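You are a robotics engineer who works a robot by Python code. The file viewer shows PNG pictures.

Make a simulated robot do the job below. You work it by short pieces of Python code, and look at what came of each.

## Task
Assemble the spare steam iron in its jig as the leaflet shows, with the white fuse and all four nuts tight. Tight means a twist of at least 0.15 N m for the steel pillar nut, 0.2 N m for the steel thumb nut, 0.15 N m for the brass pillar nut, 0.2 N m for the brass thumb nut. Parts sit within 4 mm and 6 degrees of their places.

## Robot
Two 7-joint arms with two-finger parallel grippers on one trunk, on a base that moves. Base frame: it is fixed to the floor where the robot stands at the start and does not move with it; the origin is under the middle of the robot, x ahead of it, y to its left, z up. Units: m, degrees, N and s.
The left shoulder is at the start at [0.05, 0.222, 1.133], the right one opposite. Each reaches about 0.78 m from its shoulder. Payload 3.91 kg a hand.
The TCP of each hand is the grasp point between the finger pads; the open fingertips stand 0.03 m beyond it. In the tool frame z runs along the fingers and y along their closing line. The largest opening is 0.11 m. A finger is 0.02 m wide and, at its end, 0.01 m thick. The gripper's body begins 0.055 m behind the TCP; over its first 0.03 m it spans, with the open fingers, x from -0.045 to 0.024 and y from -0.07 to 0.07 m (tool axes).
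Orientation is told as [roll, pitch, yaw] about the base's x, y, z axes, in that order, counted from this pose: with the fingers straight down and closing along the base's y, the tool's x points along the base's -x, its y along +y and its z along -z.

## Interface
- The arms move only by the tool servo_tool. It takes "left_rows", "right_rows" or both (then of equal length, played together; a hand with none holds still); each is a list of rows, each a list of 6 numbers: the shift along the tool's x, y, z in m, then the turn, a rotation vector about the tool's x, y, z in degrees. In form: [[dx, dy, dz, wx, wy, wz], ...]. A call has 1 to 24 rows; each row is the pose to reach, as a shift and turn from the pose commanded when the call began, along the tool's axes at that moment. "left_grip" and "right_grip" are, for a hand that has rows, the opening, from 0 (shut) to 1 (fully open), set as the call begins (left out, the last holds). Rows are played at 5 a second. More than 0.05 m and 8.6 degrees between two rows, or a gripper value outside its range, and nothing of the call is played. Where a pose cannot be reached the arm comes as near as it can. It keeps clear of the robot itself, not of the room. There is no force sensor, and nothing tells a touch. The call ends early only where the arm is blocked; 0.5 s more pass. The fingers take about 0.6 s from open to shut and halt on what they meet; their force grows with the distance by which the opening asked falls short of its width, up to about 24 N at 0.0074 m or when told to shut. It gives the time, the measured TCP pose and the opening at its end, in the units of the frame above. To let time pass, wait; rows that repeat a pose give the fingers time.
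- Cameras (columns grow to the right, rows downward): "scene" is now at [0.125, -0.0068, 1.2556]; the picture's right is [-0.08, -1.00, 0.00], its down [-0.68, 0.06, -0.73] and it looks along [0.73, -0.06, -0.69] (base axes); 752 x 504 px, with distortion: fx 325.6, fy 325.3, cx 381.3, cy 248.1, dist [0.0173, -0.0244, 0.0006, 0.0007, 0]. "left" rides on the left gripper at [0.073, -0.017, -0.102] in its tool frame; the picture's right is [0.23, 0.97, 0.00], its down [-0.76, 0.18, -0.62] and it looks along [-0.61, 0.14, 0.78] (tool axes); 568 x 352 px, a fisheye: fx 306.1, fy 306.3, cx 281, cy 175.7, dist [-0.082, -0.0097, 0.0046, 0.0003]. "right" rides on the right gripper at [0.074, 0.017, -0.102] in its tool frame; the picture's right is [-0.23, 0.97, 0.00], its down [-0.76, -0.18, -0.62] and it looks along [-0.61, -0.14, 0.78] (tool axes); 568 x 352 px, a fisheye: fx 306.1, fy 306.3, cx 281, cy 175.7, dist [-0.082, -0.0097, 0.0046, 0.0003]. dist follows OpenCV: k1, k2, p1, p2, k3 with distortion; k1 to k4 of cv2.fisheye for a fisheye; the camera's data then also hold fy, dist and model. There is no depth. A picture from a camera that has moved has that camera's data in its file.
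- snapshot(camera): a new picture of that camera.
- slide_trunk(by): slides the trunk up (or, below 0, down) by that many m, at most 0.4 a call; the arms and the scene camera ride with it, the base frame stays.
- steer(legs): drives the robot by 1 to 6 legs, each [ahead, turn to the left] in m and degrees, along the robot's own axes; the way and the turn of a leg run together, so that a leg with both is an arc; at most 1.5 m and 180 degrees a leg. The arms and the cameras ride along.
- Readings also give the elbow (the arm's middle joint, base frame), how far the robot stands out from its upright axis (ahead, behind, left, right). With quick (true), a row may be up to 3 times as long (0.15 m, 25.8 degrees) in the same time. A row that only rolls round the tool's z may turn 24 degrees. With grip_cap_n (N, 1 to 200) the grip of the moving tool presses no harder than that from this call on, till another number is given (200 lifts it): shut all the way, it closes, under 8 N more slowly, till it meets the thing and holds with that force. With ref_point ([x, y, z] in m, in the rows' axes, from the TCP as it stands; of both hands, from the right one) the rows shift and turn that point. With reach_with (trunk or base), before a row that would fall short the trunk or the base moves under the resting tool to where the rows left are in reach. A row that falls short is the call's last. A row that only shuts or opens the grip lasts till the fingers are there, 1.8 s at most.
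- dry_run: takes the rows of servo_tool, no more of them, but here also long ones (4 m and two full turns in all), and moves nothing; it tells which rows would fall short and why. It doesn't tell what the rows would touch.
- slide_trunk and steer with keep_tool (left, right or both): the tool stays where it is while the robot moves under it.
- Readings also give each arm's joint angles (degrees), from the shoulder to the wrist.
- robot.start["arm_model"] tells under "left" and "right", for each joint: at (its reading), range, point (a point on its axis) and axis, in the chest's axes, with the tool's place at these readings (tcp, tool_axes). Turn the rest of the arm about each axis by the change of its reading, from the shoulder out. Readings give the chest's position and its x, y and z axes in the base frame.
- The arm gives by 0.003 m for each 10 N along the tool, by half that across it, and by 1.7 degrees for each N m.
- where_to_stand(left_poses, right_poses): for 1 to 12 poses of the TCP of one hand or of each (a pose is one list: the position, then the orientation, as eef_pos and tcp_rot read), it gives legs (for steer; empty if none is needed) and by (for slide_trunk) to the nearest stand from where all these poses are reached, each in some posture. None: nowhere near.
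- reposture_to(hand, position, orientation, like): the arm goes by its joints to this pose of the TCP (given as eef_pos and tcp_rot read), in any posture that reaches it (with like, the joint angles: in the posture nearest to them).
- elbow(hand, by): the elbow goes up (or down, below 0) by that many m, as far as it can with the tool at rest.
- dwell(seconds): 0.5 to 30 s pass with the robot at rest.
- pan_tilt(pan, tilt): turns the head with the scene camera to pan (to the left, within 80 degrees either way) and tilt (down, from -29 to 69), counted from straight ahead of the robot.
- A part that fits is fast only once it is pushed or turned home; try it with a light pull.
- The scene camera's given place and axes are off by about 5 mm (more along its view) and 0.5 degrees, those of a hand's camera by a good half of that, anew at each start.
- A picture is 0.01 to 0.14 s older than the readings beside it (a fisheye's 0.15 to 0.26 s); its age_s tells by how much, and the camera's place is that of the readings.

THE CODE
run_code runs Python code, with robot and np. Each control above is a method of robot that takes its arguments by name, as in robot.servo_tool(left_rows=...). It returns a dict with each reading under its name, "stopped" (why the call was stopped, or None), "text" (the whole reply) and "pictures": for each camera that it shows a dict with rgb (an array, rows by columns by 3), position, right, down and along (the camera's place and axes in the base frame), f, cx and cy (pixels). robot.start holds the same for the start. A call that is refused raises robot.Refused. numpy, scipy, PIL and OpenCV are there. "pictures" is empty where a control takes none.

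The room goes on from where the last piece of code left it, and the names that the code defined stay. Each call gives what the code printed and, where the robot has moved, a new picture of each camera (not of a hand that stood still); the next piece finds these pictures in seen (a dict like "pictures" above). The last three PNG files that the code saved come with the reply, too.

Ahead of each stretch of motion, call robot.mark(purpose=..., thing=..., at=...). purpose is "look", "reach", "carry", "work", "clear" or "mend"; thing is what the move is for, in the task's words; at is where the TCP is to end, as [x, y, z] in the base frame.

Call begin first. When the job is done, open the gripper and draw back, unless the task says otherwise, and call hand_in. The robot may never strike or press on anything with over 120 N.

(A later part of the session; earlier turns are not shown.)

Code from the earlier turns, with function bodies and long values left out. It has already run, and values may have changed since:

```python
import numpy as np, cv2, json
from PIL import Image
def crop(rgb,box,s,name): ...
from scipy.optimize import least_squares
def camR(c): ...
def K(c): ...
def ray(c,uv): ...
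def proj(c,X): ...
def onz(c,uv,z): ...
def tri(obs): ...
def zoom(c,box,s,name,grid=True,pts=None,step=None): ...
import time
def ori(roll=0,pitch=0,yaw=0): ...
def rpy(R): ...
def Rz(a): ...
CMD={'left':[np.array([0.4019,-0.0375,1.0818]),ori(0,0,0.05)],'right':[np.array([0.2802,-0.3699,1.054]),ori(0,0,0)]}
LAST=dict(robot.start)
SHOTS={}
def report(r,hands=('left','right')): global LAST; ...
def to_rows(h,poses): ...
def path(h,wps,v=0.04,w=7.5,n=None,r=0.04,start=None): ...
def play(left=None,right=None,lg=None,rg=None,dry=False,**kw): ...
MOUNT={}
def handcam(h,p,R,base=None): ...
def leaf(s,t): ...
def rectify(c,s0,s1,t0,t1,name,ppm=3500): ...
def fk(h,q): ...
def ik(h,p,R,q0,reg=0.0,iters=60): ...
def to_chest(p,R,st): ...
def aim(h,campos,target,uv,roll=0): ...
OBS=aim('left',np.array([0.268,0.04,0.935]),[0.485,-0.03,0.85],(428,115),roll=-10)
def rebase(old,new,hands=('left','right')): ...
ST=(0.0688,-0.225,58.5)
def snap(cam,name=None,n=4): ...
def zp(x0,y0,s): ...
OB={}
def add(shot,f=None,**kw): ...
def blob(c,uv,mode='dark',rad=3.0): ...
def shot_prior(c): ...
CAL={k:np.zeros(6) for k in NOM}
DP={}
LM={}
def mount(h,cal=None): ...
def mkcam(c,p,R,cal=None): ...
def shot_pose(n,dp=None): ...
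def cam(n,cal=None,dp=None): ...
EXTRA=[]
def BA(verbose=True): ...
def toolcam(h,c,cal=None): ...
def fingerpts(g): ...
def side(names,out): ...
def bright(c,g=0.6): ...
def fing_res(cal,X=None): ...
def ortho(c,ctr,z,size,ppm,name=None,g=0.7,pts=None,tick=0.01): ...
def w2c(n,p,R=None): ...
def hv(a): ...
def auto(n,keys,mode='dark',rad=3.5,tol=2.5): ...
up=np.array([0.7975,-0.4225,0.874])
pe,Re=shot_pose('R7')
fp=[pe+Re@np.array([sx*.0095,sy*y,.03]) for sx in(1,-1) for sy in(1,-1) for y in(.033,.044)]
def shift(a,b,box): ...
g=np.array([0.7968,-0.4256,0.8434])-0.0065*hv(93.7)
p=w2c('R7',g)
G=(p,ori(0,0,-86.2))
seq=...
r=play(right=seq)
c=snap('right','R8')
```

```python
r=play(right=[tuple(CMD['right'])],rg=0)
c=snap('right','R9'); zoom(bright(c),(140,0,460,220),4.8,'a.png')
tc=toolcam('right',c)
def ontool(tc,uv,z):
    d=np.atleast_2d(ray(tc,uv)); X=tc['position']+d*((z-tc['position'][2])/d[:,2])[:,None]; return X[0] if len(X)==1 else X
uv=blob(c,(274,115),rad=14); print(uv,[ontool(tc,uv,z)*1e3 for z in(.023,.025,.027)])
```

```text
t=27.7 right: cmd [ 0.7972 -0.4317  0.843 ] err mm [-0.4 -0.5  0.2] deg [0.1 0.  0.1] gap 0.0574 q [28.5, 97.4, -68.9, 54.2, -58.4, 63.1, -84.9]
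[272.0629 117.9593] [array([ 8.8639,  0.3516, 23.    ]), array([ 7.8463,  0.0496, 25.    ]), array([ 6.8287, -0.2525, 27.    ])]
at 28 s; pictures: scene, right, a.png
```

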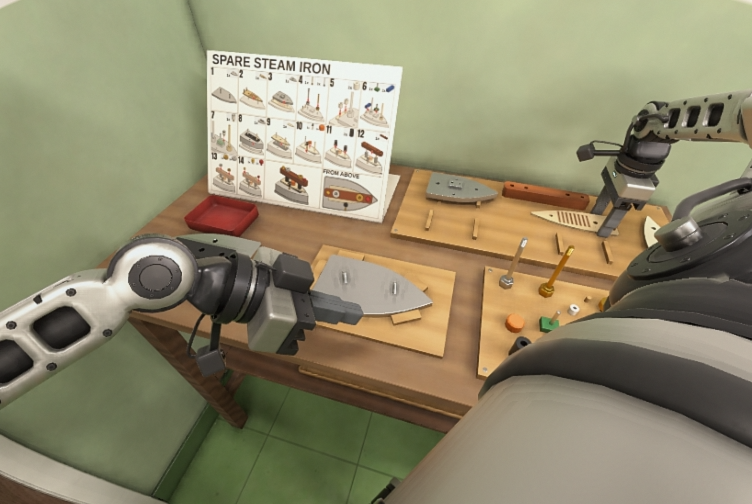

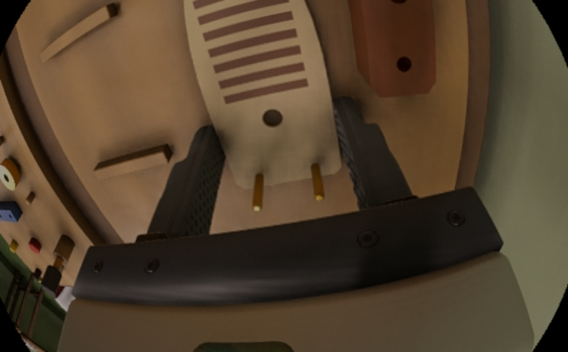

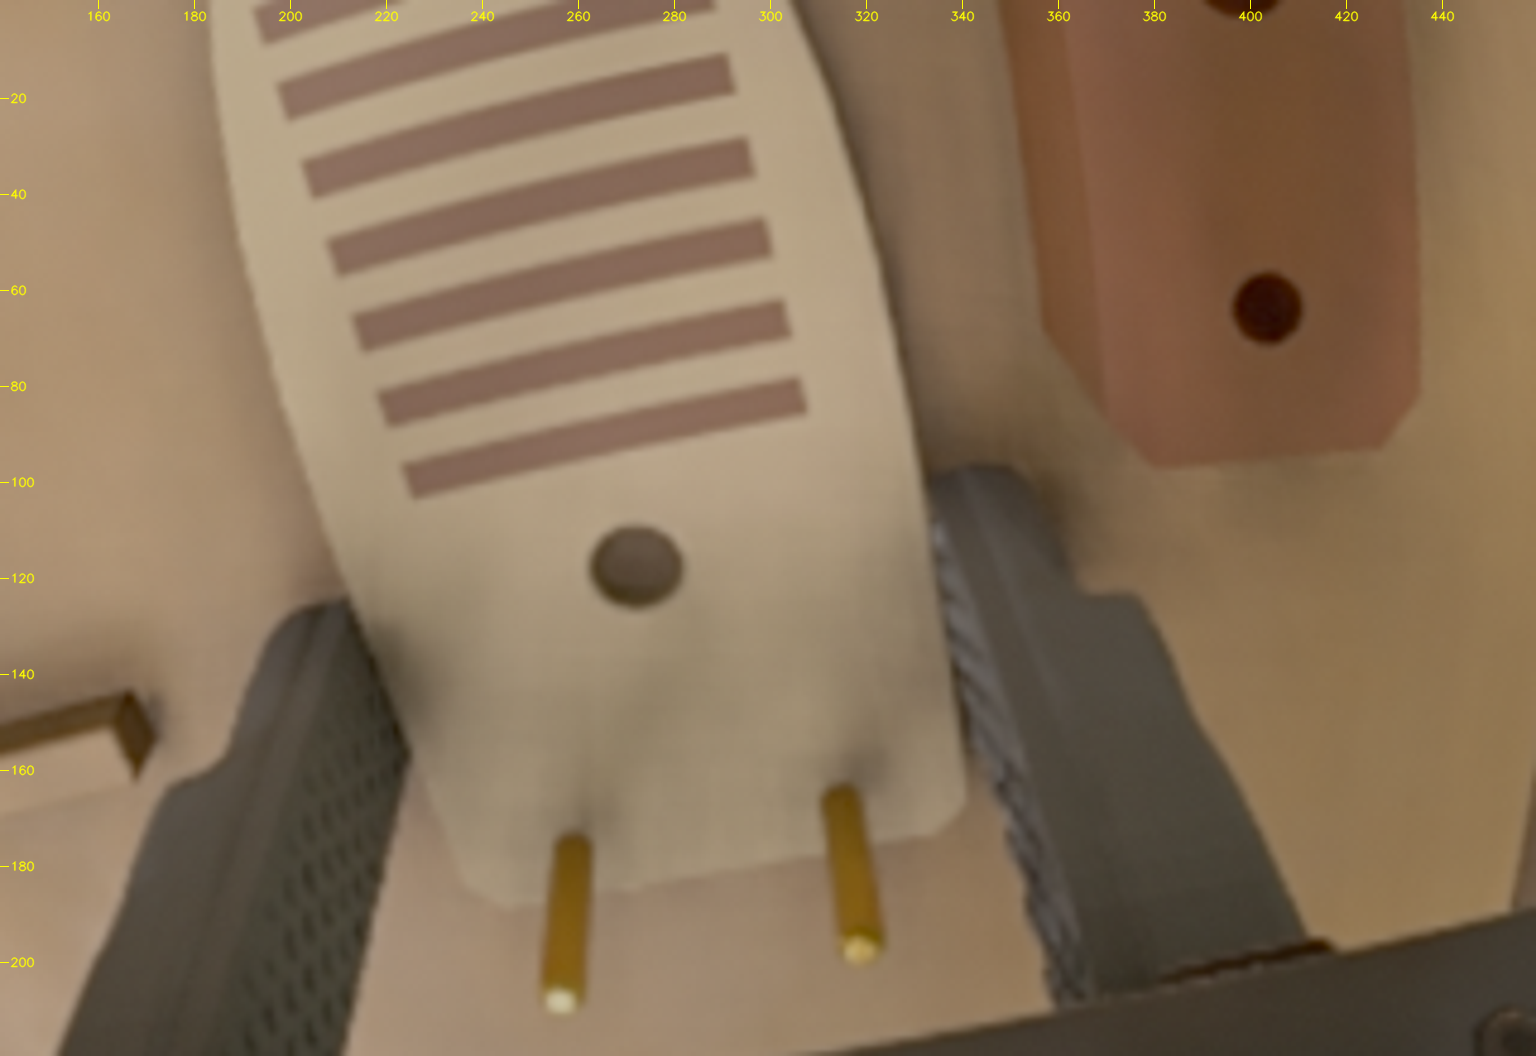

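```python
_snap0=snap; MOVED=[False]
_play0=play
def play(*a,**k):
    r=_play0(*a,**k)
    if not k.get('dry'): MOVED[0]=True
    return r
def snap(cam,name=None,n=4):
    if MOVED[0]: time.sleep(0.7); MOVED[0]=False
    return _snap0(cam,name,n)
p0,R0_=CMD['right']
tg=np.array([0.58,-0.035,0.93])
pr=path('right',[(p0+[0,0,.05],R0_),([0.76,-0.36,0.99],ori(0,0,-60)),([0.66,-0.15,1.0],ori(0,0,30)),([0.60,-0.05,0.975],ori(0,0,85)),(tg,ori(0,0,91.3))],v=.04,w=8,r=.03)
for p,R in pr: print(np.round(p,3),round(rpy(R)[2]),np.round(p+R@[.135,0,.03],3))
r=play(right=pr,dry=True)
```

```text
[ 0.797 -0.432  0.85 ] -86 [ 0.788 -0.297  0.82 ]
[ 0.797 -0.431  0.887] -86 [ 0.787 -0.296  0.857]
[ 0.787 -0.413  0.918] -79 [ 0.763 -0.28   0.888]
[ 0.776 -0.391  0.948] -71 [ 0.733 -0.263  0.918]
[ 0.765 -0.37   0.977] -64 [ 0.705 -0.249  0.947]
[ 0.755 -0.35   0.99 ] -56 [ 0.679 -0.238  0.96 ]
[ 0.746 -0.332  0.991] -48 [ 0.656 -0.232  0.961]
[ 0.738 -0.313  0.992] -40 [ 0.634 -0.227  0.962]
[ 0.729 -0.295  0.993] -32 [ 0.614 -0.223  0.963]
[ 0.72  -0.276  0.994] -24 [ 0.597 -0.221  0.964]
[ 0.711 -0.258  0.995] -16 [ 0.582 -0.22   0.965]
[ 0.703 -0.24   0.996] -8 [ 0.569 -0.22   0.966]
[ 0.694 -0.221  0.997] -1 [ 0.559 -0.22   0.967]
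[ 0.685 -0.203  0.997] 7 [ 0.551 -0.22   0.967]
[ 0.676 -0.185  0.998] 15 [ 0.546 -0.22   0.968]
[ 0.668 -0.166  0.999] 23 [ 0.543 -0.219  0.969]
[ 0.659 -0.148  0.999] 31 [ 0.543 -0.218  0.969]
[ 0.65  -0.134  0.996] 39 [ 0.545 -0.219  0.966]
[ 0.642 -0.12   0.992] 47 [ 0.549 -0.218  0.962]
[ 0.633 -0.105  0.989] 55 [ 0.555 -0.215  0.959]
[ 0.625 -0.091  0.985] 62 [ 0.562 -0.211  0.955]
[ 0.616 -0.077  0.982] 70 [ 0.571 -0.204  0.952]
[ 0.607 -0.062  0.978] 78 [ 0.58  -0.195  0.948]
[ 0.598 -0.049  0.969] 86 [ 0.587 -0.183  0.939]
[ 0.583 -0.037  0.936] 90 [ 0.584 -0.172  0.906]
[ 0.58  -0.035  0.93 ] 91 [ 0.583 -0.17   0.9  ]
26 rows; right hand would fall short: row 22, 23, 24 (row 22: joint 7 at its end (1 is at the shoulder); short by 0.008 m and 3.0 degrees; another posture of the arm reaches the last pose; with reach_with the robot looks for a place from which the rows are in reach)
at 28 s; pictures: scene
```

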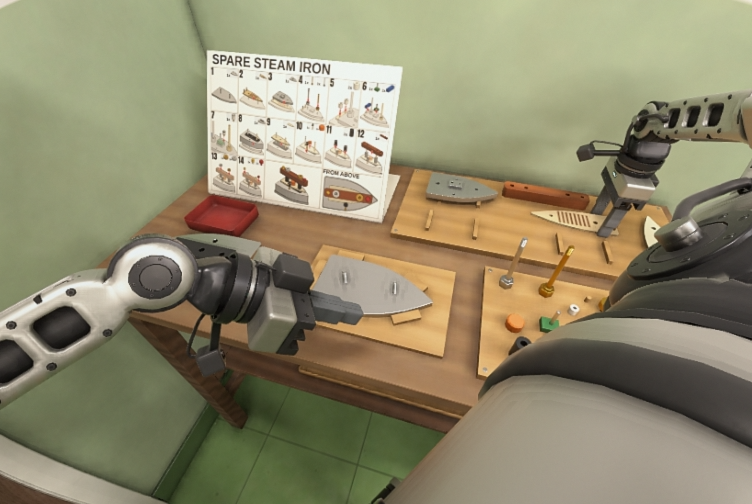

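```python
tg=np.array([0.58,-0.025,0.94]); Rg=ori(0,0,68)
w=[(p0+[0,0,.05],R0_),([0.76,-0.36,0.995],ori(0,0,-60)),([0.66,-0.15,1.0],ori(0,0,22)),([0.60,-0.04,0.985],ori(0,0,62)),(tg,Rg)]
pr=path('right',w,v=.04,w=8,r=.03)
fin=[([0.484,0.015,0.89],ori(0,0,91.3)),([0.484,0.015,0.85],ori(0,0,91.3))]
r=play(right=pr+path('right',fin,start=pr[-1]),dry=True)
for p,R in pr[-6:]: print(np.round(p,3),round(rpy(R)[2]),np.round(p+R@[.135,0,.03],3))
c=mkcam(SHOTS['R9'],tg,Rg); print(proj(c,[[.484,.005,.83],[.486,-.083,.83]]))
print(ik('right',*to_chest(*fin[1],ST+(1.133,)),LAST['right_joint angles'],reg=.5)[0])
```

```text
30 rows; every row is in reach
[ 0.634 -0.103  0.994] 39 [ 0.53  -0.188  0.964]
[ 0.622 -0.081  0.991] 47 [ 0.53  -0.18   0.961]
[ 0.61  -0.059  0.988] 55 [ 0.533 -0.17   0.958]
[ 0.598 -0.039  0.979] 62 [ 0.535 -0.159  0.949]
[ 0.583 -0.027  0.946] 67 [ 0.53  -0.152  0.916]
[ 0.58  -0.025  0.94 ] 68 [ 0.529 -0.15   0.91 ]
[[406.8609  43.6705]
 [342.5592 -53.6899]]
[  78.9153   52.9358  -93.7558  106.3718 -100.0943   79.8684 -158.2423]
at 28 s; pictures: scene
```

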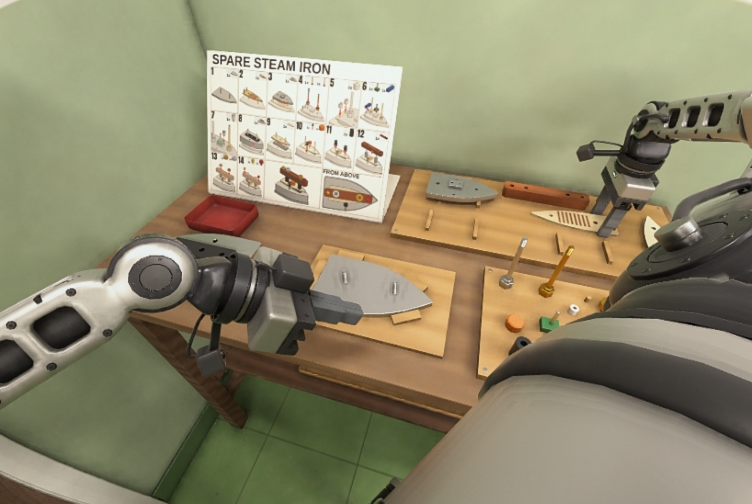

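```python
for t,y in[((.55,-.09,.98),85),((.54,-.09,.98),88),((.55,-.08,.96),85),((.56,-.10,.98),84),((.53,-.08,.96),90)]:
    c=mkcam(SHOTS['R9'],np.array(t),ori(0,0,y)); print(t,y,np.round(proj(c,[[.484,.005,.83],[.486,-.083,.83]])).tolist(),ik('right',*to_chest(t,ori(0,0,y),ST+(1.133,)),LAST['right_joint angles'],reg=.5)[0][6])
```

```text
(0.55, -0.09, 0.98) 85 [[373.0, 130.0], [352.0, 47.0]] -166.5661512200573
(0.54, -0.09, 0.98) 88 [[359.0, 136.0], [342.0, 52.0]] -167.51687327277594
(0.55, -0.08, 0.96) 85 [[377.0, 132.0], [355.0, 41.0]] -166.11685791271853
(0.56, -0.1, 0.98) 84 [[385.0, 135.0], [366.0, 53.0]] -168.1448705842817
(0.53, -0.08, 0.96) 90 [[349.0, 143.0], [332.0, 51.0]] -167.00174734629837
at 28 s; pictures: none, as the robot has not moved
```

```python
def patches(items,out,half=14,s=9,g=.7,cols=6,marks=None):
    ims=[]
    for i,(n,X) in enumerate(items):
        c=cam(n); uv=np.atleast_2d(proj(c,X)); m=np.round(uv.mean(0)).astype(int)
        a=cv2.copyMakeBorder(bright(c,g),80,80,80,80,cv2.BORDER_CONSTANT)
        if not(-60<m[0]<c['rgb'].shape[1]+60 and -60<m[1]<c['rgb'].shape[0]+60): continue
        a=a[m[1]-half+80:m[1]+half+80,m[0]-half+80:m[0]+half+80]
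        if a.shape[:2]!=(2*half,2*half): continue
        a=cv2.resize(a,None,fx=s,fy=s,interpolation=cv2.INTER_CUBIC)
        for p in uv: cv2.circle(a,(int((p[0]-m[0]+half+.5)*s),int((p[1]-m[1]+half+.5)*s)),1,(255,0,255),-1)
        cv2.putText(a,f'{n} {m[0]-half},{m[1]-half}',(3,12),0,.4,(255,255,0),1,cv2.LINE_AA); ims.append(a)
    while len(ims)%cols: ims.append(np.zeros_like(ims[0]))
    Image.fromarray(np.vstack([np.hstack(ims[i:i+cols]) for i in range(0,len(ims),cols)])).save(out)
f=zp(240,0,4.8)
sF,e=tri([(cam('L4'),f(633,503)),(cam('R3'),zp(0,0,3.3)(1219,264)),(cam('S4'),zp(380,155,5)(75,641))]); print(sF,e)
sR,e=tri([(cam('L4'),f(1072,556)),(cam('R0'),zp(160,70,4)(1454,302)),(cam('S1'),zp(290,235,7)(466,316))]); print(sR,e)
def cyl(c,r,z0,z1,n=10): return np.array([[c[0]+r*np.cos(a),c[1]+r*np.sin(a),z] for z in(z0,z1) for a in np.arange(n)*2*np.pi/n])
patches([(n,cyl(s,r,.816,s[2])) for s,r in((sF,.003),(sR,.004)) for n in['S1','S4','L0','L4','R0','R3']],'a.png',half=21,s=6)
```

```text
[ 0.4864 -0.0835  0.845 ] [array([-0.1, -0.2]), array([-0.2, -0.5]), array([-0.3, -0.4])]
[0.4818 0.0033 0.8452] [array([-0.2, -0.4]), array([0.2, 0.7]), array([0. , 0.6])]
at 28 s; pictures: a.png
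```

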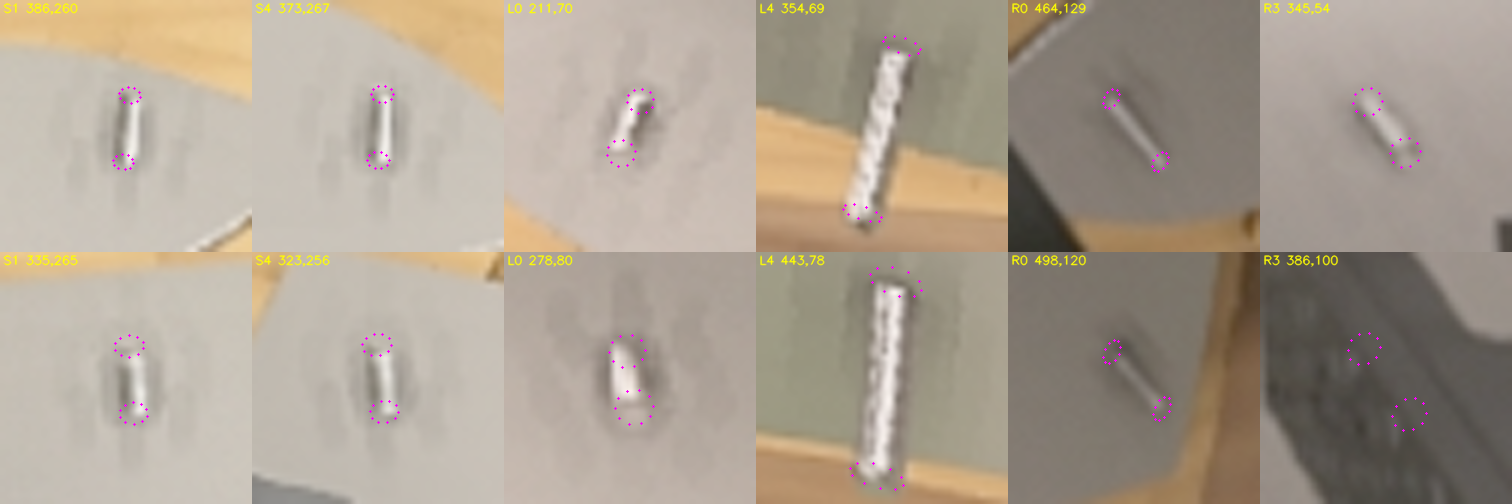

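```python
from scipy.spatial import cKDTree
def boxpts(lo,hi,d=.008):
    g=np.meshgrid(*[np.linspace(a,b,max(2,int(np.ceil((b-a)/d))+1)) for a,b in zip(lo,hi)],indexing='ij'); X=np.stack(g,-1).reshape(-1,3)
    return X[(np.isclose(X,lo)|np.isclose(X,hi)).any(1)]
def handpts(h,gap,d=.008):
    cy=.017 if h=='right' else -.017
    L=[boxpts([-.045,-.07,-.13],[.024,.07,-.055],d),boxpts([-.05,-.05,-.24],[.05,.05,-.13],d),boxpts([.056,cy-.026,-.145],[.112,cy+.026,-.085],d)]
    for s in(1,-1):
        a,b=sorted([s*gap/2,s*(gap/2+.011)]);L.append(boxpts([-.01,a,.005],[.01,b,.03],d/2))
        a,b=sorted([s*gap/2,s*(gap/2+.018)]);L.append(boxpts([-.013,a,-.055],[.013,b,.005],d/2))
    return np.vstack(L)
def hclear(L,Rr,gl=0,gr=.06):
    a=handpts('left',gl)@L[1].T+L[0];b=handpts('right',gr)@Rr[1].T+np.array(Rr[0])
    d,i=cKDTree(a).query(b);j=d.argmin();return round(d[j],3),np.round(b[j],3)
print(hclear(CMD['left'],([.482,.011,.846],ori(0,0,93))))
for dx in(.02,.03,.04):
    L=(CMD['left'][0]-[dx,0,0],CMD['left'][1])
    print(dx,hclear(L,([.482,.011,.846],ori(0,0,93))),min(hclear(L,([.482,.003,z],ori(0,0,a)),gr=.03)[0] for a in range(0,360,30) for z in(.87,.95)))
```

```text
(np.float64(0.008), array([0.411, 0.022, 0.976]))
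0.02 (np.float64(0.024), array([0.412, 0.014, 0.976])) 0.002
0.03 (np.float64(0.033), array([0.412, 0.014, 0.976])) 0.001
0.04 (np.float64(0.043), array([0.412, 0.014, 0.976])) 0.002
at 28 s; pictures: none, as the robot has not moved
```

```python
IY=93.0; AX=hv(IY); LAT=hv(IY-90)   # AX points to the iron's rear, LAT away from the robot
SR=np.array([0.4818,0.0033,0]);SF=np.array([0.4864,-0.0835,0])
tg=SR+AX*(0.0078-0.068)+[0,0,0.888]; Rg=ori(0,0,IY)
w=[(p0+[0,0,.05],R0_),([0.76,-0.36,0.995],ori(0,0,-60)),([0.66,-0.17,1.0],ori(0,0,15)),([0.52,-0.075,0.98],ori(0,0,80)),(tg,Rg)]
pr=path('right',w,v=.048,w=8.3,r=.03)
OBS=(OBS[0]+[-.04,0,-.005],OBS[1])
pl=path('left',[OBS],n=8)
print(min(hclear(OBS,q)[0] for q in pr[-6:]), min(np.linalg.norm((p+R@[.135,0,.03])-[.56,-.248,.927]) for p,R in pr))
r=play(left=pl,right=pr,dry=True)
if 'every row' in r['text']:
    robot.mark(purpose='carry',thing='heating element',at=tg.tolist())
    r=play(left=pl,right=pr)
    c=snap('right','R10'); zoom(bright(c),(140,0,460,240),4.8,'a.png'); l=snap('left','L10'); zoom(l,(270,0,568,200),5,'b.png'); snap('scene','S10')
```

```text
0.052 0.056060605403589196
25 rows; every row is in reach
t=33.5 left: cmd [ 0.3198 -0.0462  0.9219] err mm [-0.7  0.9  0.5] deg [-0.2  0.1 -0.2] gap 0.0 q [69.7, 19.6, -86.9, 109.0, 99.1, -47.3, -27.8]
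t=33.5 right: cmd [ 0.485  -0.0568  0.888 ] err mm [-1.3  0.5 -1. ] deg [ 0.   0.  -0.1] gap 0.0574 q [50.2, 63.6, -54.9, 122.2, -105.0, 97.4, -162.1]
at 34 s; pictures: scene, right, left, a.png, b.png
```

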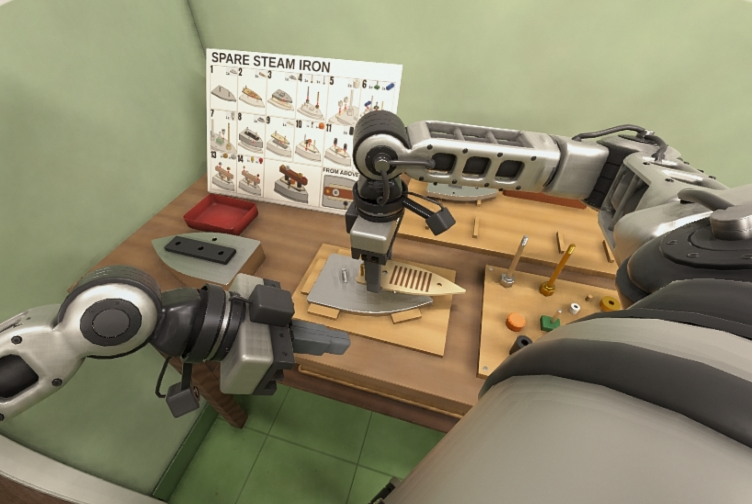

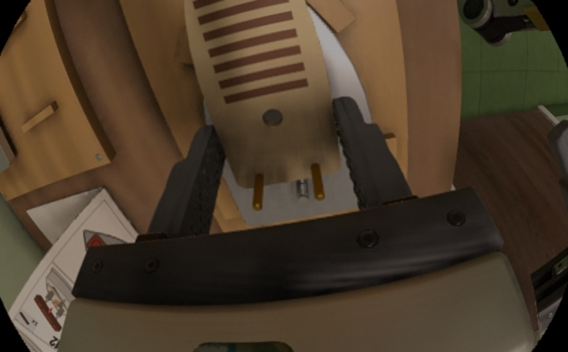

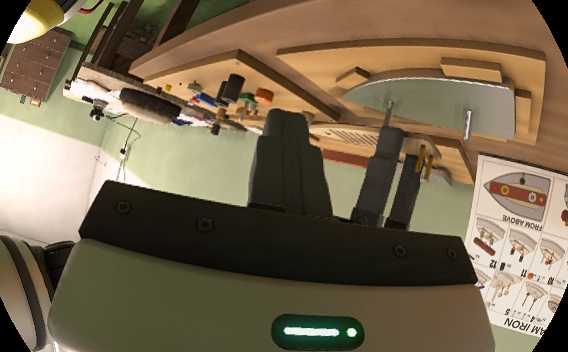

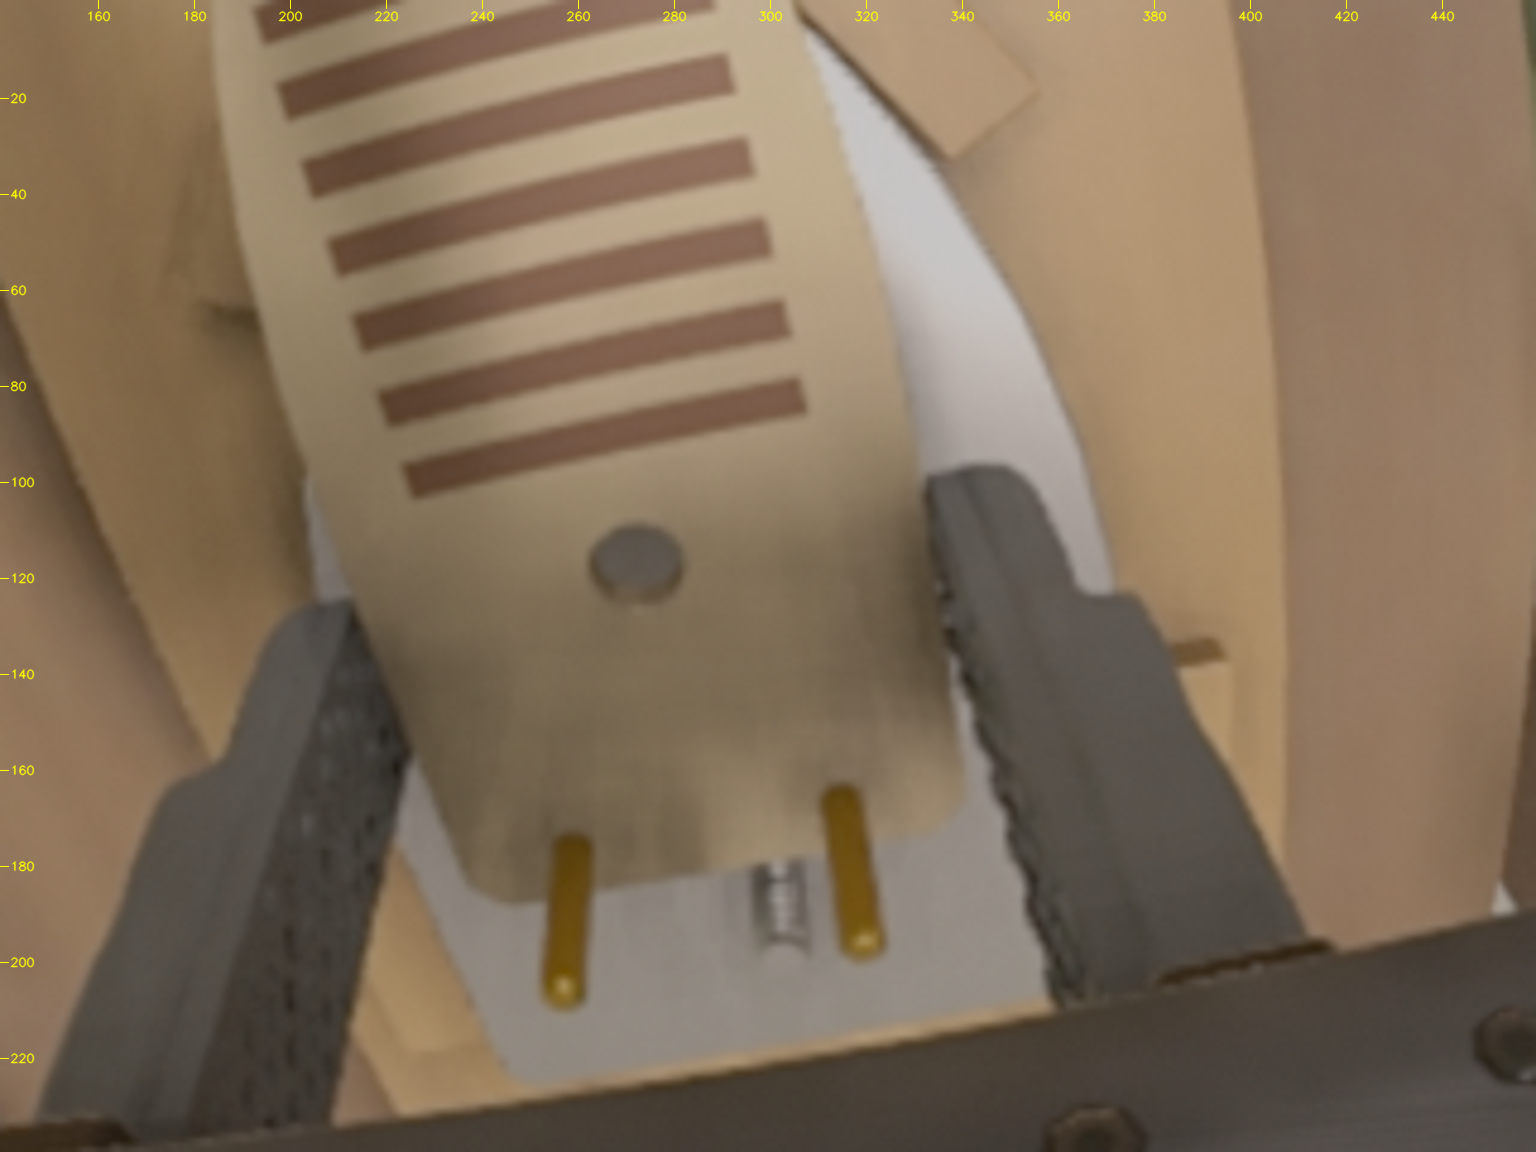

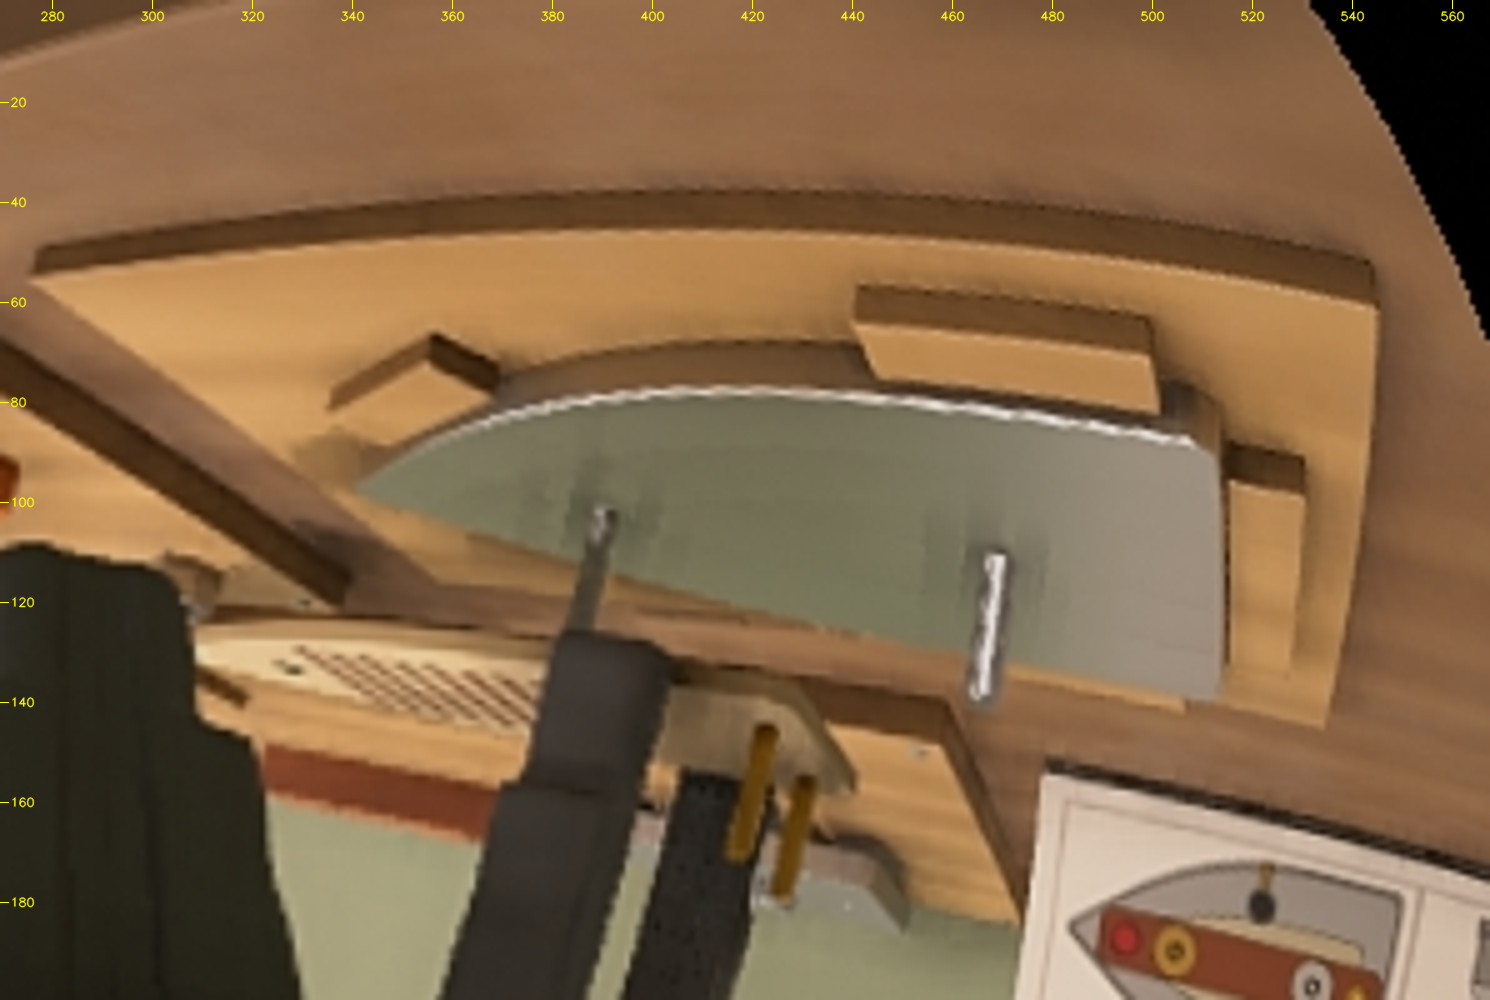

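```python
add('L4',zp(240,0,4.8),bA=(901,123),bB=(1233,143),bC=(368,285),bD=(456,215),sRt=(1072,559),sFt=(633,508))
add('L10',zp(270,0,5),bA=(852,322),bB=(1153,356),bC=(329,410),bD=(428,358),fsNL=(920,752),nsFL=(303,603),jNR=(28,275),jNL=(1379,306),jFL=(1325,728),sRt=(981,703))
add('S1',zp(290,235,7),bB=(329,674),bA=(551,647),bC=(1050,445),bD=(918,538))
add('S4',zp(380,155,5),bC=(207,812),bD=(69,846),sFt=(75,637))
add('R3',zp(0,0,3.3),bC=(1160,80),bD=(1279,117),bA=(1436,256),bB=(1492,340),sFt=(1219,264))
add('L0',zp(0,0,4),bC=(793,243),bD=(918,190),bA=(1203,180),bB=(1353,212))
add('R10',zp(140,0,4.8),bD=(1041,92),bA=(1228,660),sRt=(783,958))
auto('R10',['fsNL'],rad=6,tol=5)
sd=BA()
for k in ['sRt','sFt','bA','bB','bC','bD','jNR','jNL','jFR','jFL','fsNL']: print(k,LM[k],np.round(sd[k],1))
c=SHOTS['R10']; pe,Re=shot_pose('R10'); tc=toolcam('right',c)
# element points seen by both hand cameras
fR=zp(140,0,4.8);fL=zp(270,0,5)
for k,a,b in[('near pin',fR(862,940),fL(737,857)),('far pin',fR(563,988),fL(783,896))]:
    X,e=tri([(cam('R10'),a),(cam('L10'),b)]); print(k,Re.T@(X-pe)*1e3,e)
print('front hole',Re.T@(onz(cam('L10'),fL(292,668),pe[2]-.0253)-pe)*1e3)
def toolortho(c,z,ctr,size,ppm,name,pts=None):
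    t=toolcam(c['cam'],c); t=dict(t); 
    return ortho(t,ctr,z,size,ppm,name,pts=pts)
toolortho(SHOTS['R9'],.0253,(.015,0),(.1,.08),10000,'a.png',pts=[[x,y] for x in np.arange(-.03,.065,.005) for y in(-.029,0,.029)])
ortho(cam('R10'),(.485,-.02),.817,(.14,.16),7000,'b.png',pts=[SR+AX*t+LAT*s for t in np.arange(-.08,.06,.01) for s in(-.055,0,.055)]);
```

```text
fsNL [ 92.7 155. ] [5.7 2.3]
left [ 2.81 -2.72 -5.53 -0.22 -0.16 -0.27] +- [0.38 0.32 0.38 0.07 0.1  0.07]
right [-2.27  1.55  1.15 -0.18 -0.05 -0.18] +- [0.31 0.3  0.31 0.09 0.1  0.07]
scene [-1.93  2.27 -4.14  0.04  0.47 -0.3 ] +- [0.82 0.88 0.8  0.1  0.09 0.08]
L0 [ 0.1  -0.1   0.2  -0.01 -0.08 -0.06] rms 0.26 []
L10 [-0.02  0.36 -0.92 -0.05  0.09  0.08] rms 0.38 [('bD', [0.0, 0.9])]
L4 [-0.39 -0.35 -0.36  0.    0.02  0.03] rms 0.25 []
R0 [ 0.32  0.45  0.32  0.16 -0.1  -0.03] rms 0.20 []
R10 [ 1.01 -0.21  0.21  0.01 -0.06 -0.05] rms 0.56 []
R3 [-0.4  -0.57  0.97  0.01  0.07 -0.14] rms 0.30 []
R4 [-0.47  0.03 -0.17  0.08  0.22  0.49] rms 0.49 [('bl1', [1.2, -0.4])]
R5 [ 0.15  0.35  0.11  0.01 -0.01 -0.27] rms 0.39 []
S1 [-0.38 -0.17 -0.38 -0.01  0.01  0.01] rms 0.32 []
S4 [-0.25  0.22  0.14 -0.07  0.02 -0.03] rms 0.27 []
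Sdown [ 0.54 -0.1   0.01  0.04 -0.05 -0.01] rms 0.38 []
leaf1 [-0.25  0.06 -0.25  0.03  0.07 -0.03] rms 0.13 []
sRt [0.48   0.0035 0.8469] [0.4 0.3 0.4]
sFt [ 0.4858 -0.0831  0.8465] [0.4 0.3 0.4]
bA [ 0.4099 -0.0123  0.815 ] [0.4 0.3 0.4]
bB [0.4075 0.0372 0.8147] [0.5 0.4 0.5]
bC [ 0.4574 -0.1368  0.8138] [0.4 0.3 0.4]
bD [ 0.4318 -0.0988  0.8153] [0.3 0.3 0.4]
jNR [ 0.4061 -0.1815  0.8069] [0.4 0.4 0.5]
jNL [0.393  0.0764 0.8067] [0.5 0.4 0.6]
jFR [ 0.5751 -0.1736  0.8078] [0.5 0.3 0.6]
jFL [0.562  0.0856 0.8071] [0.6 0.5 0.6]
fsNL [ 0.6433 -0.0393  0.8124] [0.6 0.4 0.6]
near pin [-23.3908  14.6744   1.7707] [array([ 0. , -0.1]), array([0., 0.])]
far pin [-23.7202 -15.0086   2.1664] [array([-0.1,  0.5]), array([-0.1, -0.2])]
front hole [92.342   3.696  25.2929]
at 34 s; pictures: a.png, b.png
```

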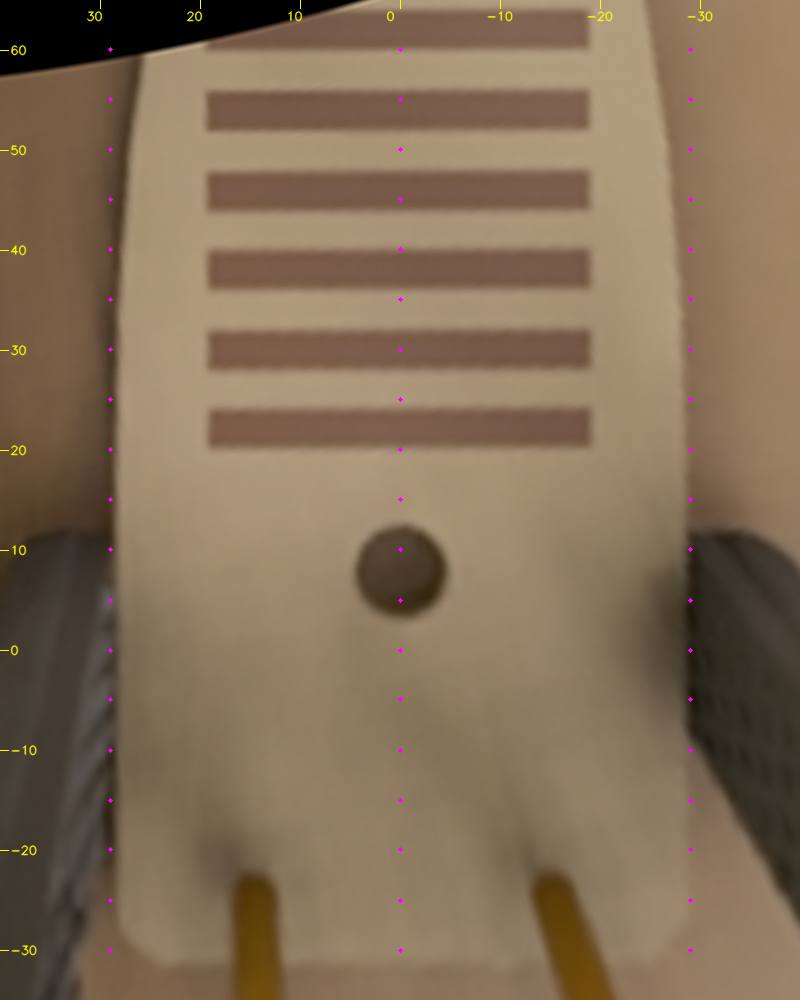

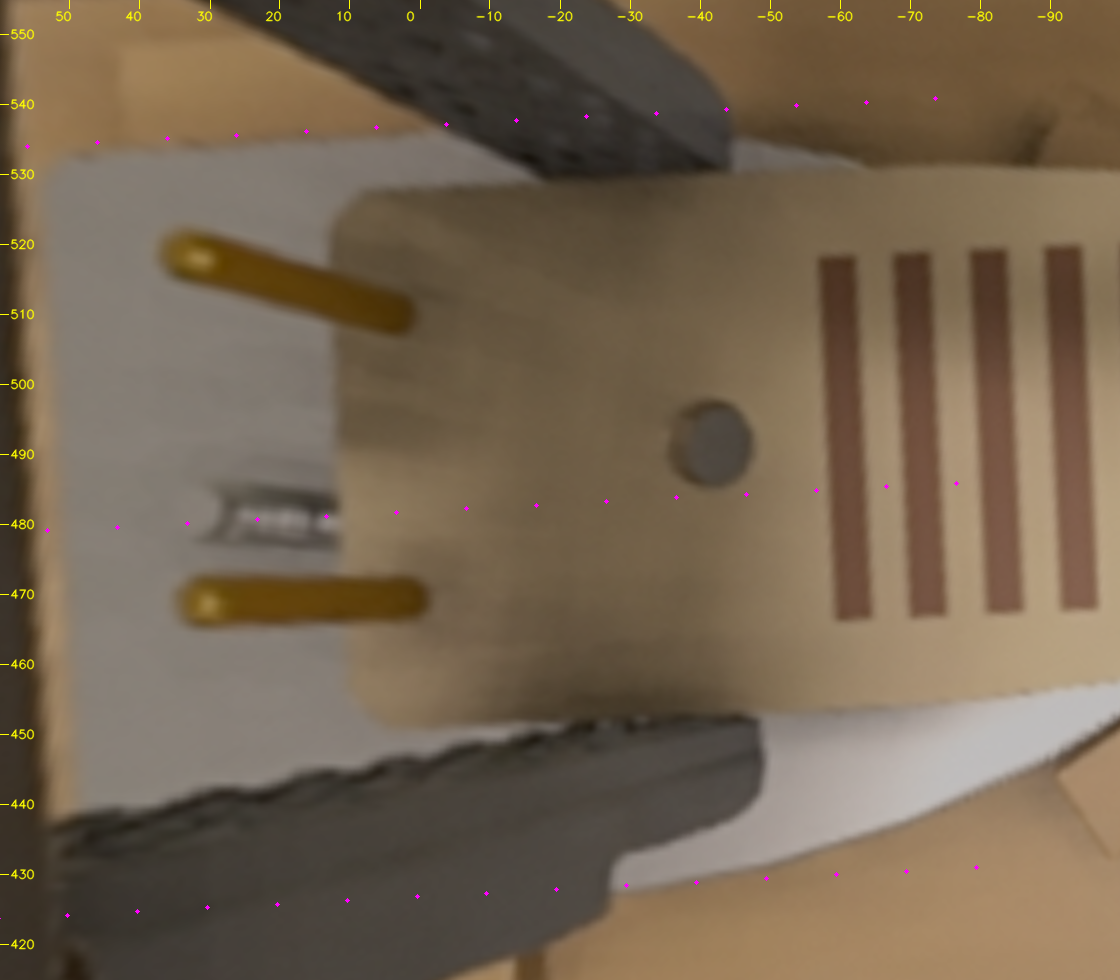

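```python
auto('R10',['fsNL'],rad=5,tol=8)
print(SHOTS['R10']['position'],cam('R10')['position'],SHOTS['R10']['position']-CMD['right'][1]@MOUNT['right'][0],CMD['right'][0])
zoom(bright(SHOTS['R10']),(0,60,230,240),6,'a.png',pts=proj(cam('R10'),[LM['fsNL'],LM['jFL'],LM['jFR']]))
sd=BA()
for k in ['sRt','sFt','fsNL']: print(k,LM[k],np.round(sd[k],1))
```

```text
fsNL [ 94.9 155.3] [3.5 1.9]
[ 0.4707 -0.1319  0.9891] [ 0.4704 -0.1294  0.9886] [ 0.4838 -0.0574  0.8871] [ 0.485  -0.0568  0.888 ]
left [ 2.89 -2.83 -5.68 -0.25 -0.15 -0.28] +- [0.38 0.32 0.38 0.07 0.1  0.07]
right [-2.21  1.63  0.97 -0.18 -0.03 -0.13] +- [0.31 0.3  0.3  0.09 0.1  0.07]
scene [-1.95  2.28 -4.44  0.02  0.45 -0.3 ] +- [0.82 0.88 0.8  0.1  0.09 0.08]
L0 [ 0.08 -0.02  0.18 -0.02 -0.07 -0.05] rms 0.27 []
L10 [-0.13  0.36 -0.94 -0.04  0.08  0.08] rms 0.36 []
L4 [-0.48 -0.34 -0.36  0.01  0.01  0.03] rms 0.26 []
R0 [ 0.31  0.54  0.28  0.17 -0.1   0.01] rms 0.19 []
R10 [ 1.26 -0.65  0.49 -0.03 -0.06 -0.25] rms 0.90 [('fsNL', [-1.6, -0.5])]
R3 [-0.46 -0.4   0.88  0.04  0.06 -0.08] rms 0.30 []
R4 [-0.44  0.07 -0.23  0.08  0.23  0.52] rms 0.51 [('bl1', [1.2, -0.4])]
R5 [ 0.16  0.37  0.06  0.01 -0.01 -0.24] rms 0.37 []
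S1 [-0.38 -0.19 -0.39 -0.01  0.    0.01] rms 0.33 []
S4 [-0.24  0.25  0.16 -0.06  0.02 -0.02] rms 0.27 []
Sdown [ 0.51 -0.09 -0.    0.04 -0.04 -0.01] rms 0.38 []
leaf1 [-0.25  0.08 -0.26  0.03  0.07 -0.03] rms 0.13 []
sRt [0.4806 0.0036 0.8467] [0.4 0.3 0.4]
sFt [ 0.4856 -0.0829  0.8465] [0.4 0.3 0.4]
fsNL [ 0.6423 -0.0388  0.8128] [0.6 0.4 0.6]
at 34 s; pictures: a.png
```

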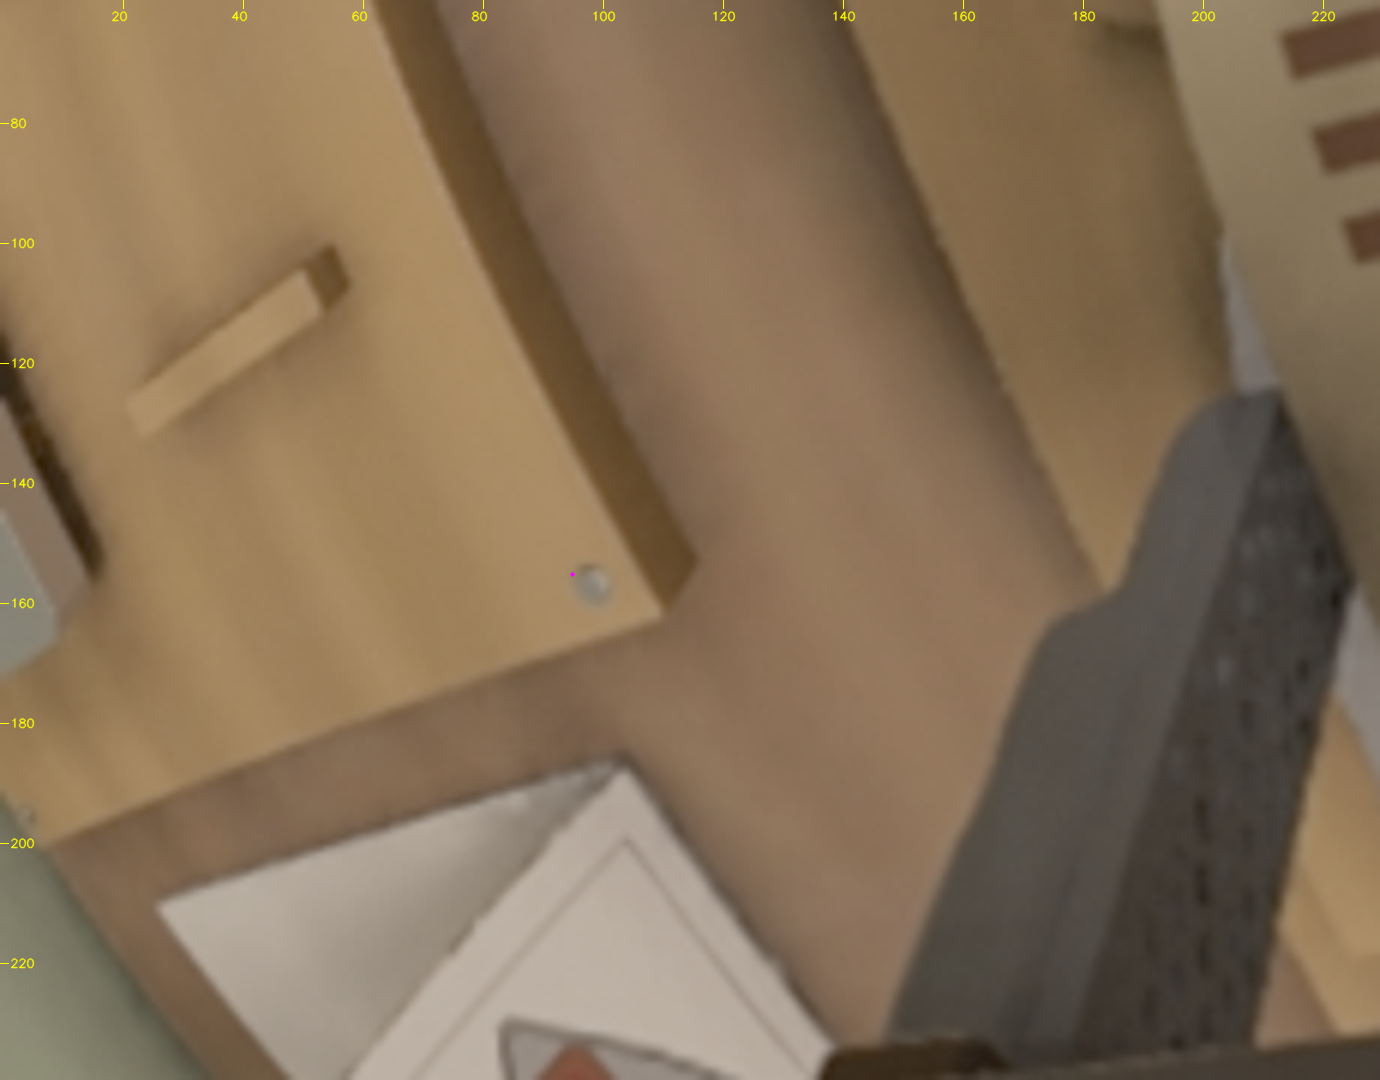

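```python
add('R10',zp(0,60,6),fsFL=(26,815),lfC=(627,768),fbNL=(664,613))
add('R3',zp(0,0,3.3),lfC=(983,608),fbNL=(994,541))
add('L0',zp(0,0,4),lfC=(1066,769),fbNL=(1010,708))
add('L10',zp(270,0,5),lfC=(1045,773),fbNL=(943,742))
add('L4',zp(240,0,4.8),lfC=(1150,683),fbNL=(1037,647))
add('S4',zp(380,155,5),fbNL=(54,394))
import inspect
HP=[1.2]*3+[.35]*3
def BA(verbose=True):
    from collections import Counter
    from scipy.sparse import lil_matrix
    cnt=Counter(k for s,k in OB); names=sorted(k for k in cnt if cnt[k]>1)
    shots=sorted({s for s,k in OB if k in names})
    for k in names:
        if k not in LM: LM[k]=tri([(cam(s),uv) for (s,kk),uv in OB.items() if kk==k])[0]
    cs=['left','right','scene']
    by={s:[k for k in names if (s,k) in OB] for s in shots}; idx={k:i for i,k in enumerate(names)}
    UV={s:np.array([OB[(s,k)] for k in by[s]]) for s in shots}
    x0=np.r_[np.concatenate([CAL[c] for c in cs]),np.concatenate([DP.get(s,np.zeros(6)) for s in shots]),np.concatenate([LM[k]*1e3 for k in names])]
    o=18+6*len(shots)
    def fs(x,i,s):
        X=x[o:].reshape(-1,3)*1e-3; h=SHOTS[s]['cam'];j=cs.index(h); dp=x[18+6*i:24+6*i]
        e=(np.atleast_2d(proj(cam(s,x[6*j:6*j+6],dp),X[[idx[k] for k in by[s]]]))-UV[s]).ravel()/0.3
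        return np.r_[np.sign(e)*np.sqrt(2*2.25*(np.sqrt(1+e*e/2.25)-1)),dp/SHOTS[s].get('sig',[.7]*3+[.12]*3 if h=='scene' else HP)]
    def fg(x):
        X=x[o:].reshape(-1,3)*1e-3
        return np.concatenate([x[:12]/np.tile([3]*3+[.3]*3,2),x[12:18]/[5,5,8,.5,.5,.5]]+[g({c:x[6*j:6*j+6] for j,c in enumerate(cs)},{k:X[i] for k,i in idx.items()}) for g in EXTRA])
    def f(x): return np.concatenate([fs(x,i,s) for i,s in enumerate(shots)]+[fg(x)])
    def jac(x):
        rows=[]
        for i,s in enumerate(shots):
            r0=fs(x,i,s);J=np.zeros((len(r0),len(x)));j=cs.index(SHOTS[s]['cam'])
            for v in list(range(6*j,6*j+6))+list(range(18+6*i,24+6*i)):
                y=x.copy();y[v]+=1e-4;J[:,v]=(fs(y,i,s)-r0)/1e-4
            for a in range(3):
                y=x.copy();y[o+a::3]+=1e-4;d=(fs(y,i,s)-r0)/1e-4
                for m,k in enumerate(by[s]): J[2*m:2*m+2,o+3*idx[k]+a]=d[2*m:2*m+2]
            rows.append(J)
        r0=fg(x);J=np.zeros((len(r0),len(x)))
        for v in list(range(18))+[o+3*idx[k]+a for k in EXK if k in idx for a in range(3)]:
            y=x.copy();y[v]+=1e-4;J[:,v]=(fg(y)-r0)/1e-4
        return np.vstack(rows+[J])
    sol=least_squares(f,x0,jac,max_nfev=25); x=sol.x
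    sd=np.sqrt(np.diag(np.linalg.inv(sol.jac.T@sol.jac)))
    for j,c in enumerate(cs): CAL[c]=x[6*j:6*j+6]; print(c,np.round(CAL[c],2),'+-',np.round(sd[6*j:6*j+6],2))
    for i,s in enumerate(shots): DP[s]=x[18+6*i:24+6*i]
    for k,i in idx.items(): LM[k]=x[o+3*i:o+3*i+3]*1e-3
    for s in shots:
        e=np.atleast_2d(proj(cam(s),[LM[k] for k in by[s]]))-UV[s]; n=np.linalg.norm(e,axis=1)
        if verbose is True or (verbose and s in verbose) or n.max()>1.5: print(s,np.round(DP[s],2),'rms %.2f'%np.sqrt((n**2).mean()),[(by[s][i],np.round(e[i],1).tolist()) for i in np.where(n>.8)[0]])
    return {k:sd[o+3*i:o+3*i+3] for k,i in idx.items()}
LEVEL=[['jNR','jNL','jFR','jFL'],['bA','bB','bC','bD'],['fsNL','fsFL','nsFL','nsNL','nsFR'],['sRt','sFt'],['elR','elF'],['h0','h1','h2','h3'],['cvR','cvF','cvS'],['spA','spB'],['bead1','bead2'],['bl1','bl2'],['tpF','tpM','tpR'],['shF','shM','shR']]
EXK=[k for g in LEVEL for k in g]
def level(cal,X):
    out=[]
    for g in LEVEL:
        z=np.array([X[k][2] if k in X else LM[k][2] for k in g]); out.append((z-z.mean())/0.0003)
    return np.concatenate(out)
EXTRA[:]=[fing_res,level]
sd=BA(); print(np.round(fing_res(CAL)*.7,1).reshape(-1,8))
for k in ['sRt','sFt','fsNL','elR','h2','cvR','cvF']: print(k,LM[k],np.round(sd[k],1))
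```

```text
left [ 2.41 -2.32 -5.48 -0.16 -0.1  -0.16] +- [0.5  0.53 0.51 0.15 0.17 0.14]
right [-2.76  1.81  1.9  -0.11 -0.03 -0.11] +- [0.46 0.46 0.4  0.15 0.18 0.12]
scene [-1.47  1.82 -3.67 -0.01  0.41 -0.25] +- [1.07 1.04 1.01 0.12 0.11 0.11]
L0 [ 0.17 -0.3   0.06  0.1  -0.08  0.04] rms 0.28 []
L10 [-0.05  1.02 -1.38 -0.18  0.13  0.12] rms 0.29 []
L4 [-0.62  0.12 -0.74 -0.08  0.04  0.1 ] rms 0.42 [('bD', [0.2, -0.9]), ('lfC', [-0.9, -0.3])]
R0 [ 0.11  0.71  0.44  0.31 -0.13  0.03] rms 0.19 []
R10 [ 1.68 -1.85  1.73  0.   -0.26 -0.57] rms 0.32 []
R3 [-0.51 -1.36  1.23  0.21  0.13 -0.07] rms 0.24 []
R4 [-0.49  0.2  -0.25  0.52  0.3   0.66] rms 0.19 []
R5 [ 0.06  1.17 -0.11 -0.13  0.01 -0.29] rms 0.60 [('bl1', [-1.2, 0.4])]
S1 [-0.26 -0.15 -0.33 -0.02  0.03  0.01] rms 0.32 []
S4 [-0.16  0.1   0.07 -0.04  0.03 -0.04] rms 0.32 [('fbNL', [-0.2, -0.8])]
Sdown [ 0.42  0.03  0.1   0.03 -0.07  0.02] rms 0.40 [('nsNL', [0.3, 0.8])]
leaf1 [-0.32  0.38 -0.47  0.05  0.16  0.1 ] rms 0.12 []
[[-0.5  0.4 -0.2 -0.5  0.6  0.   0.5 -0.1]
 [-0.5  0.3  0.2  0.   0.2  0.1  0.4  0.1]
 [-0.3  0.5  0.2  0.1 -0.3  0.4  0.1 -0.6]]
sRt [0.4815 0.0035 0.8462] [0.6 0.6 0.6]
sFt [ 0.4858 -0.083   0.8463] [0.6 0.5 0.7]
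fsNL [ 0.6429 -0.039   0.8124] [0.8 0.6 0.8]
elR [ 0.8006 -0.3957  0.8164] [0.8 0.8 1. ]
h2 [ 0.8533 -0.3686  0.8357] [0.9 0.8 1.1]
cvR [ 0.8062 -0.0899  0.8331] [1.  0.7 1. ]
cvF [ 0.8111 -0.1766  0.833 ] [1.1 0.8 1. ]
at 34 s; pictures: none, as the robot has not moved
```

```python
SR=LM['sRt']*[1,1,0];SF=LM['sFt']*[1,1,0]; IY=92.9; AX=hv(IY); LAT=hv(IY-90)
p,R=w2c('R10',SR+AX*0.0079+[0,0,0.878],ori(0,0,IY)); print(p,rpy(R))
robot.mark(purpose='carry',thing='heating element',at=(p-[0,0,.03]).tolist())
r=play(right=path('right',[(p+[0,-.004,.006],R),(p,R)],v=.025,r=.012))
c=snap('right','R11'); l=snap('left','L11')
zoom(bright(c),(0,0,520,260),3,'a.png',pts=proj(cam('R11'),[LM[k] for k in['bA','bB','jNL','jFL','fsNL','fbNL','lfC','sRt']]))
zoom(l,(350,70,530,190),8,'b.png')
```

```text
[0.48   0.0131 0.8767] [ 0.2598 -0.0125 93.53  ]
t=35.1 right: cmd [0.48   0.0131 0.8767] err mm [-0.3  0.9 -0.3] deg [-0.1  0.  -0.2] gap 0.0574 q [57.8, 50.4, -62.2, 108.5, -108.0, 97.9, -162.9]
at 35 s; pictures: scene, right, a.png, b.png
```

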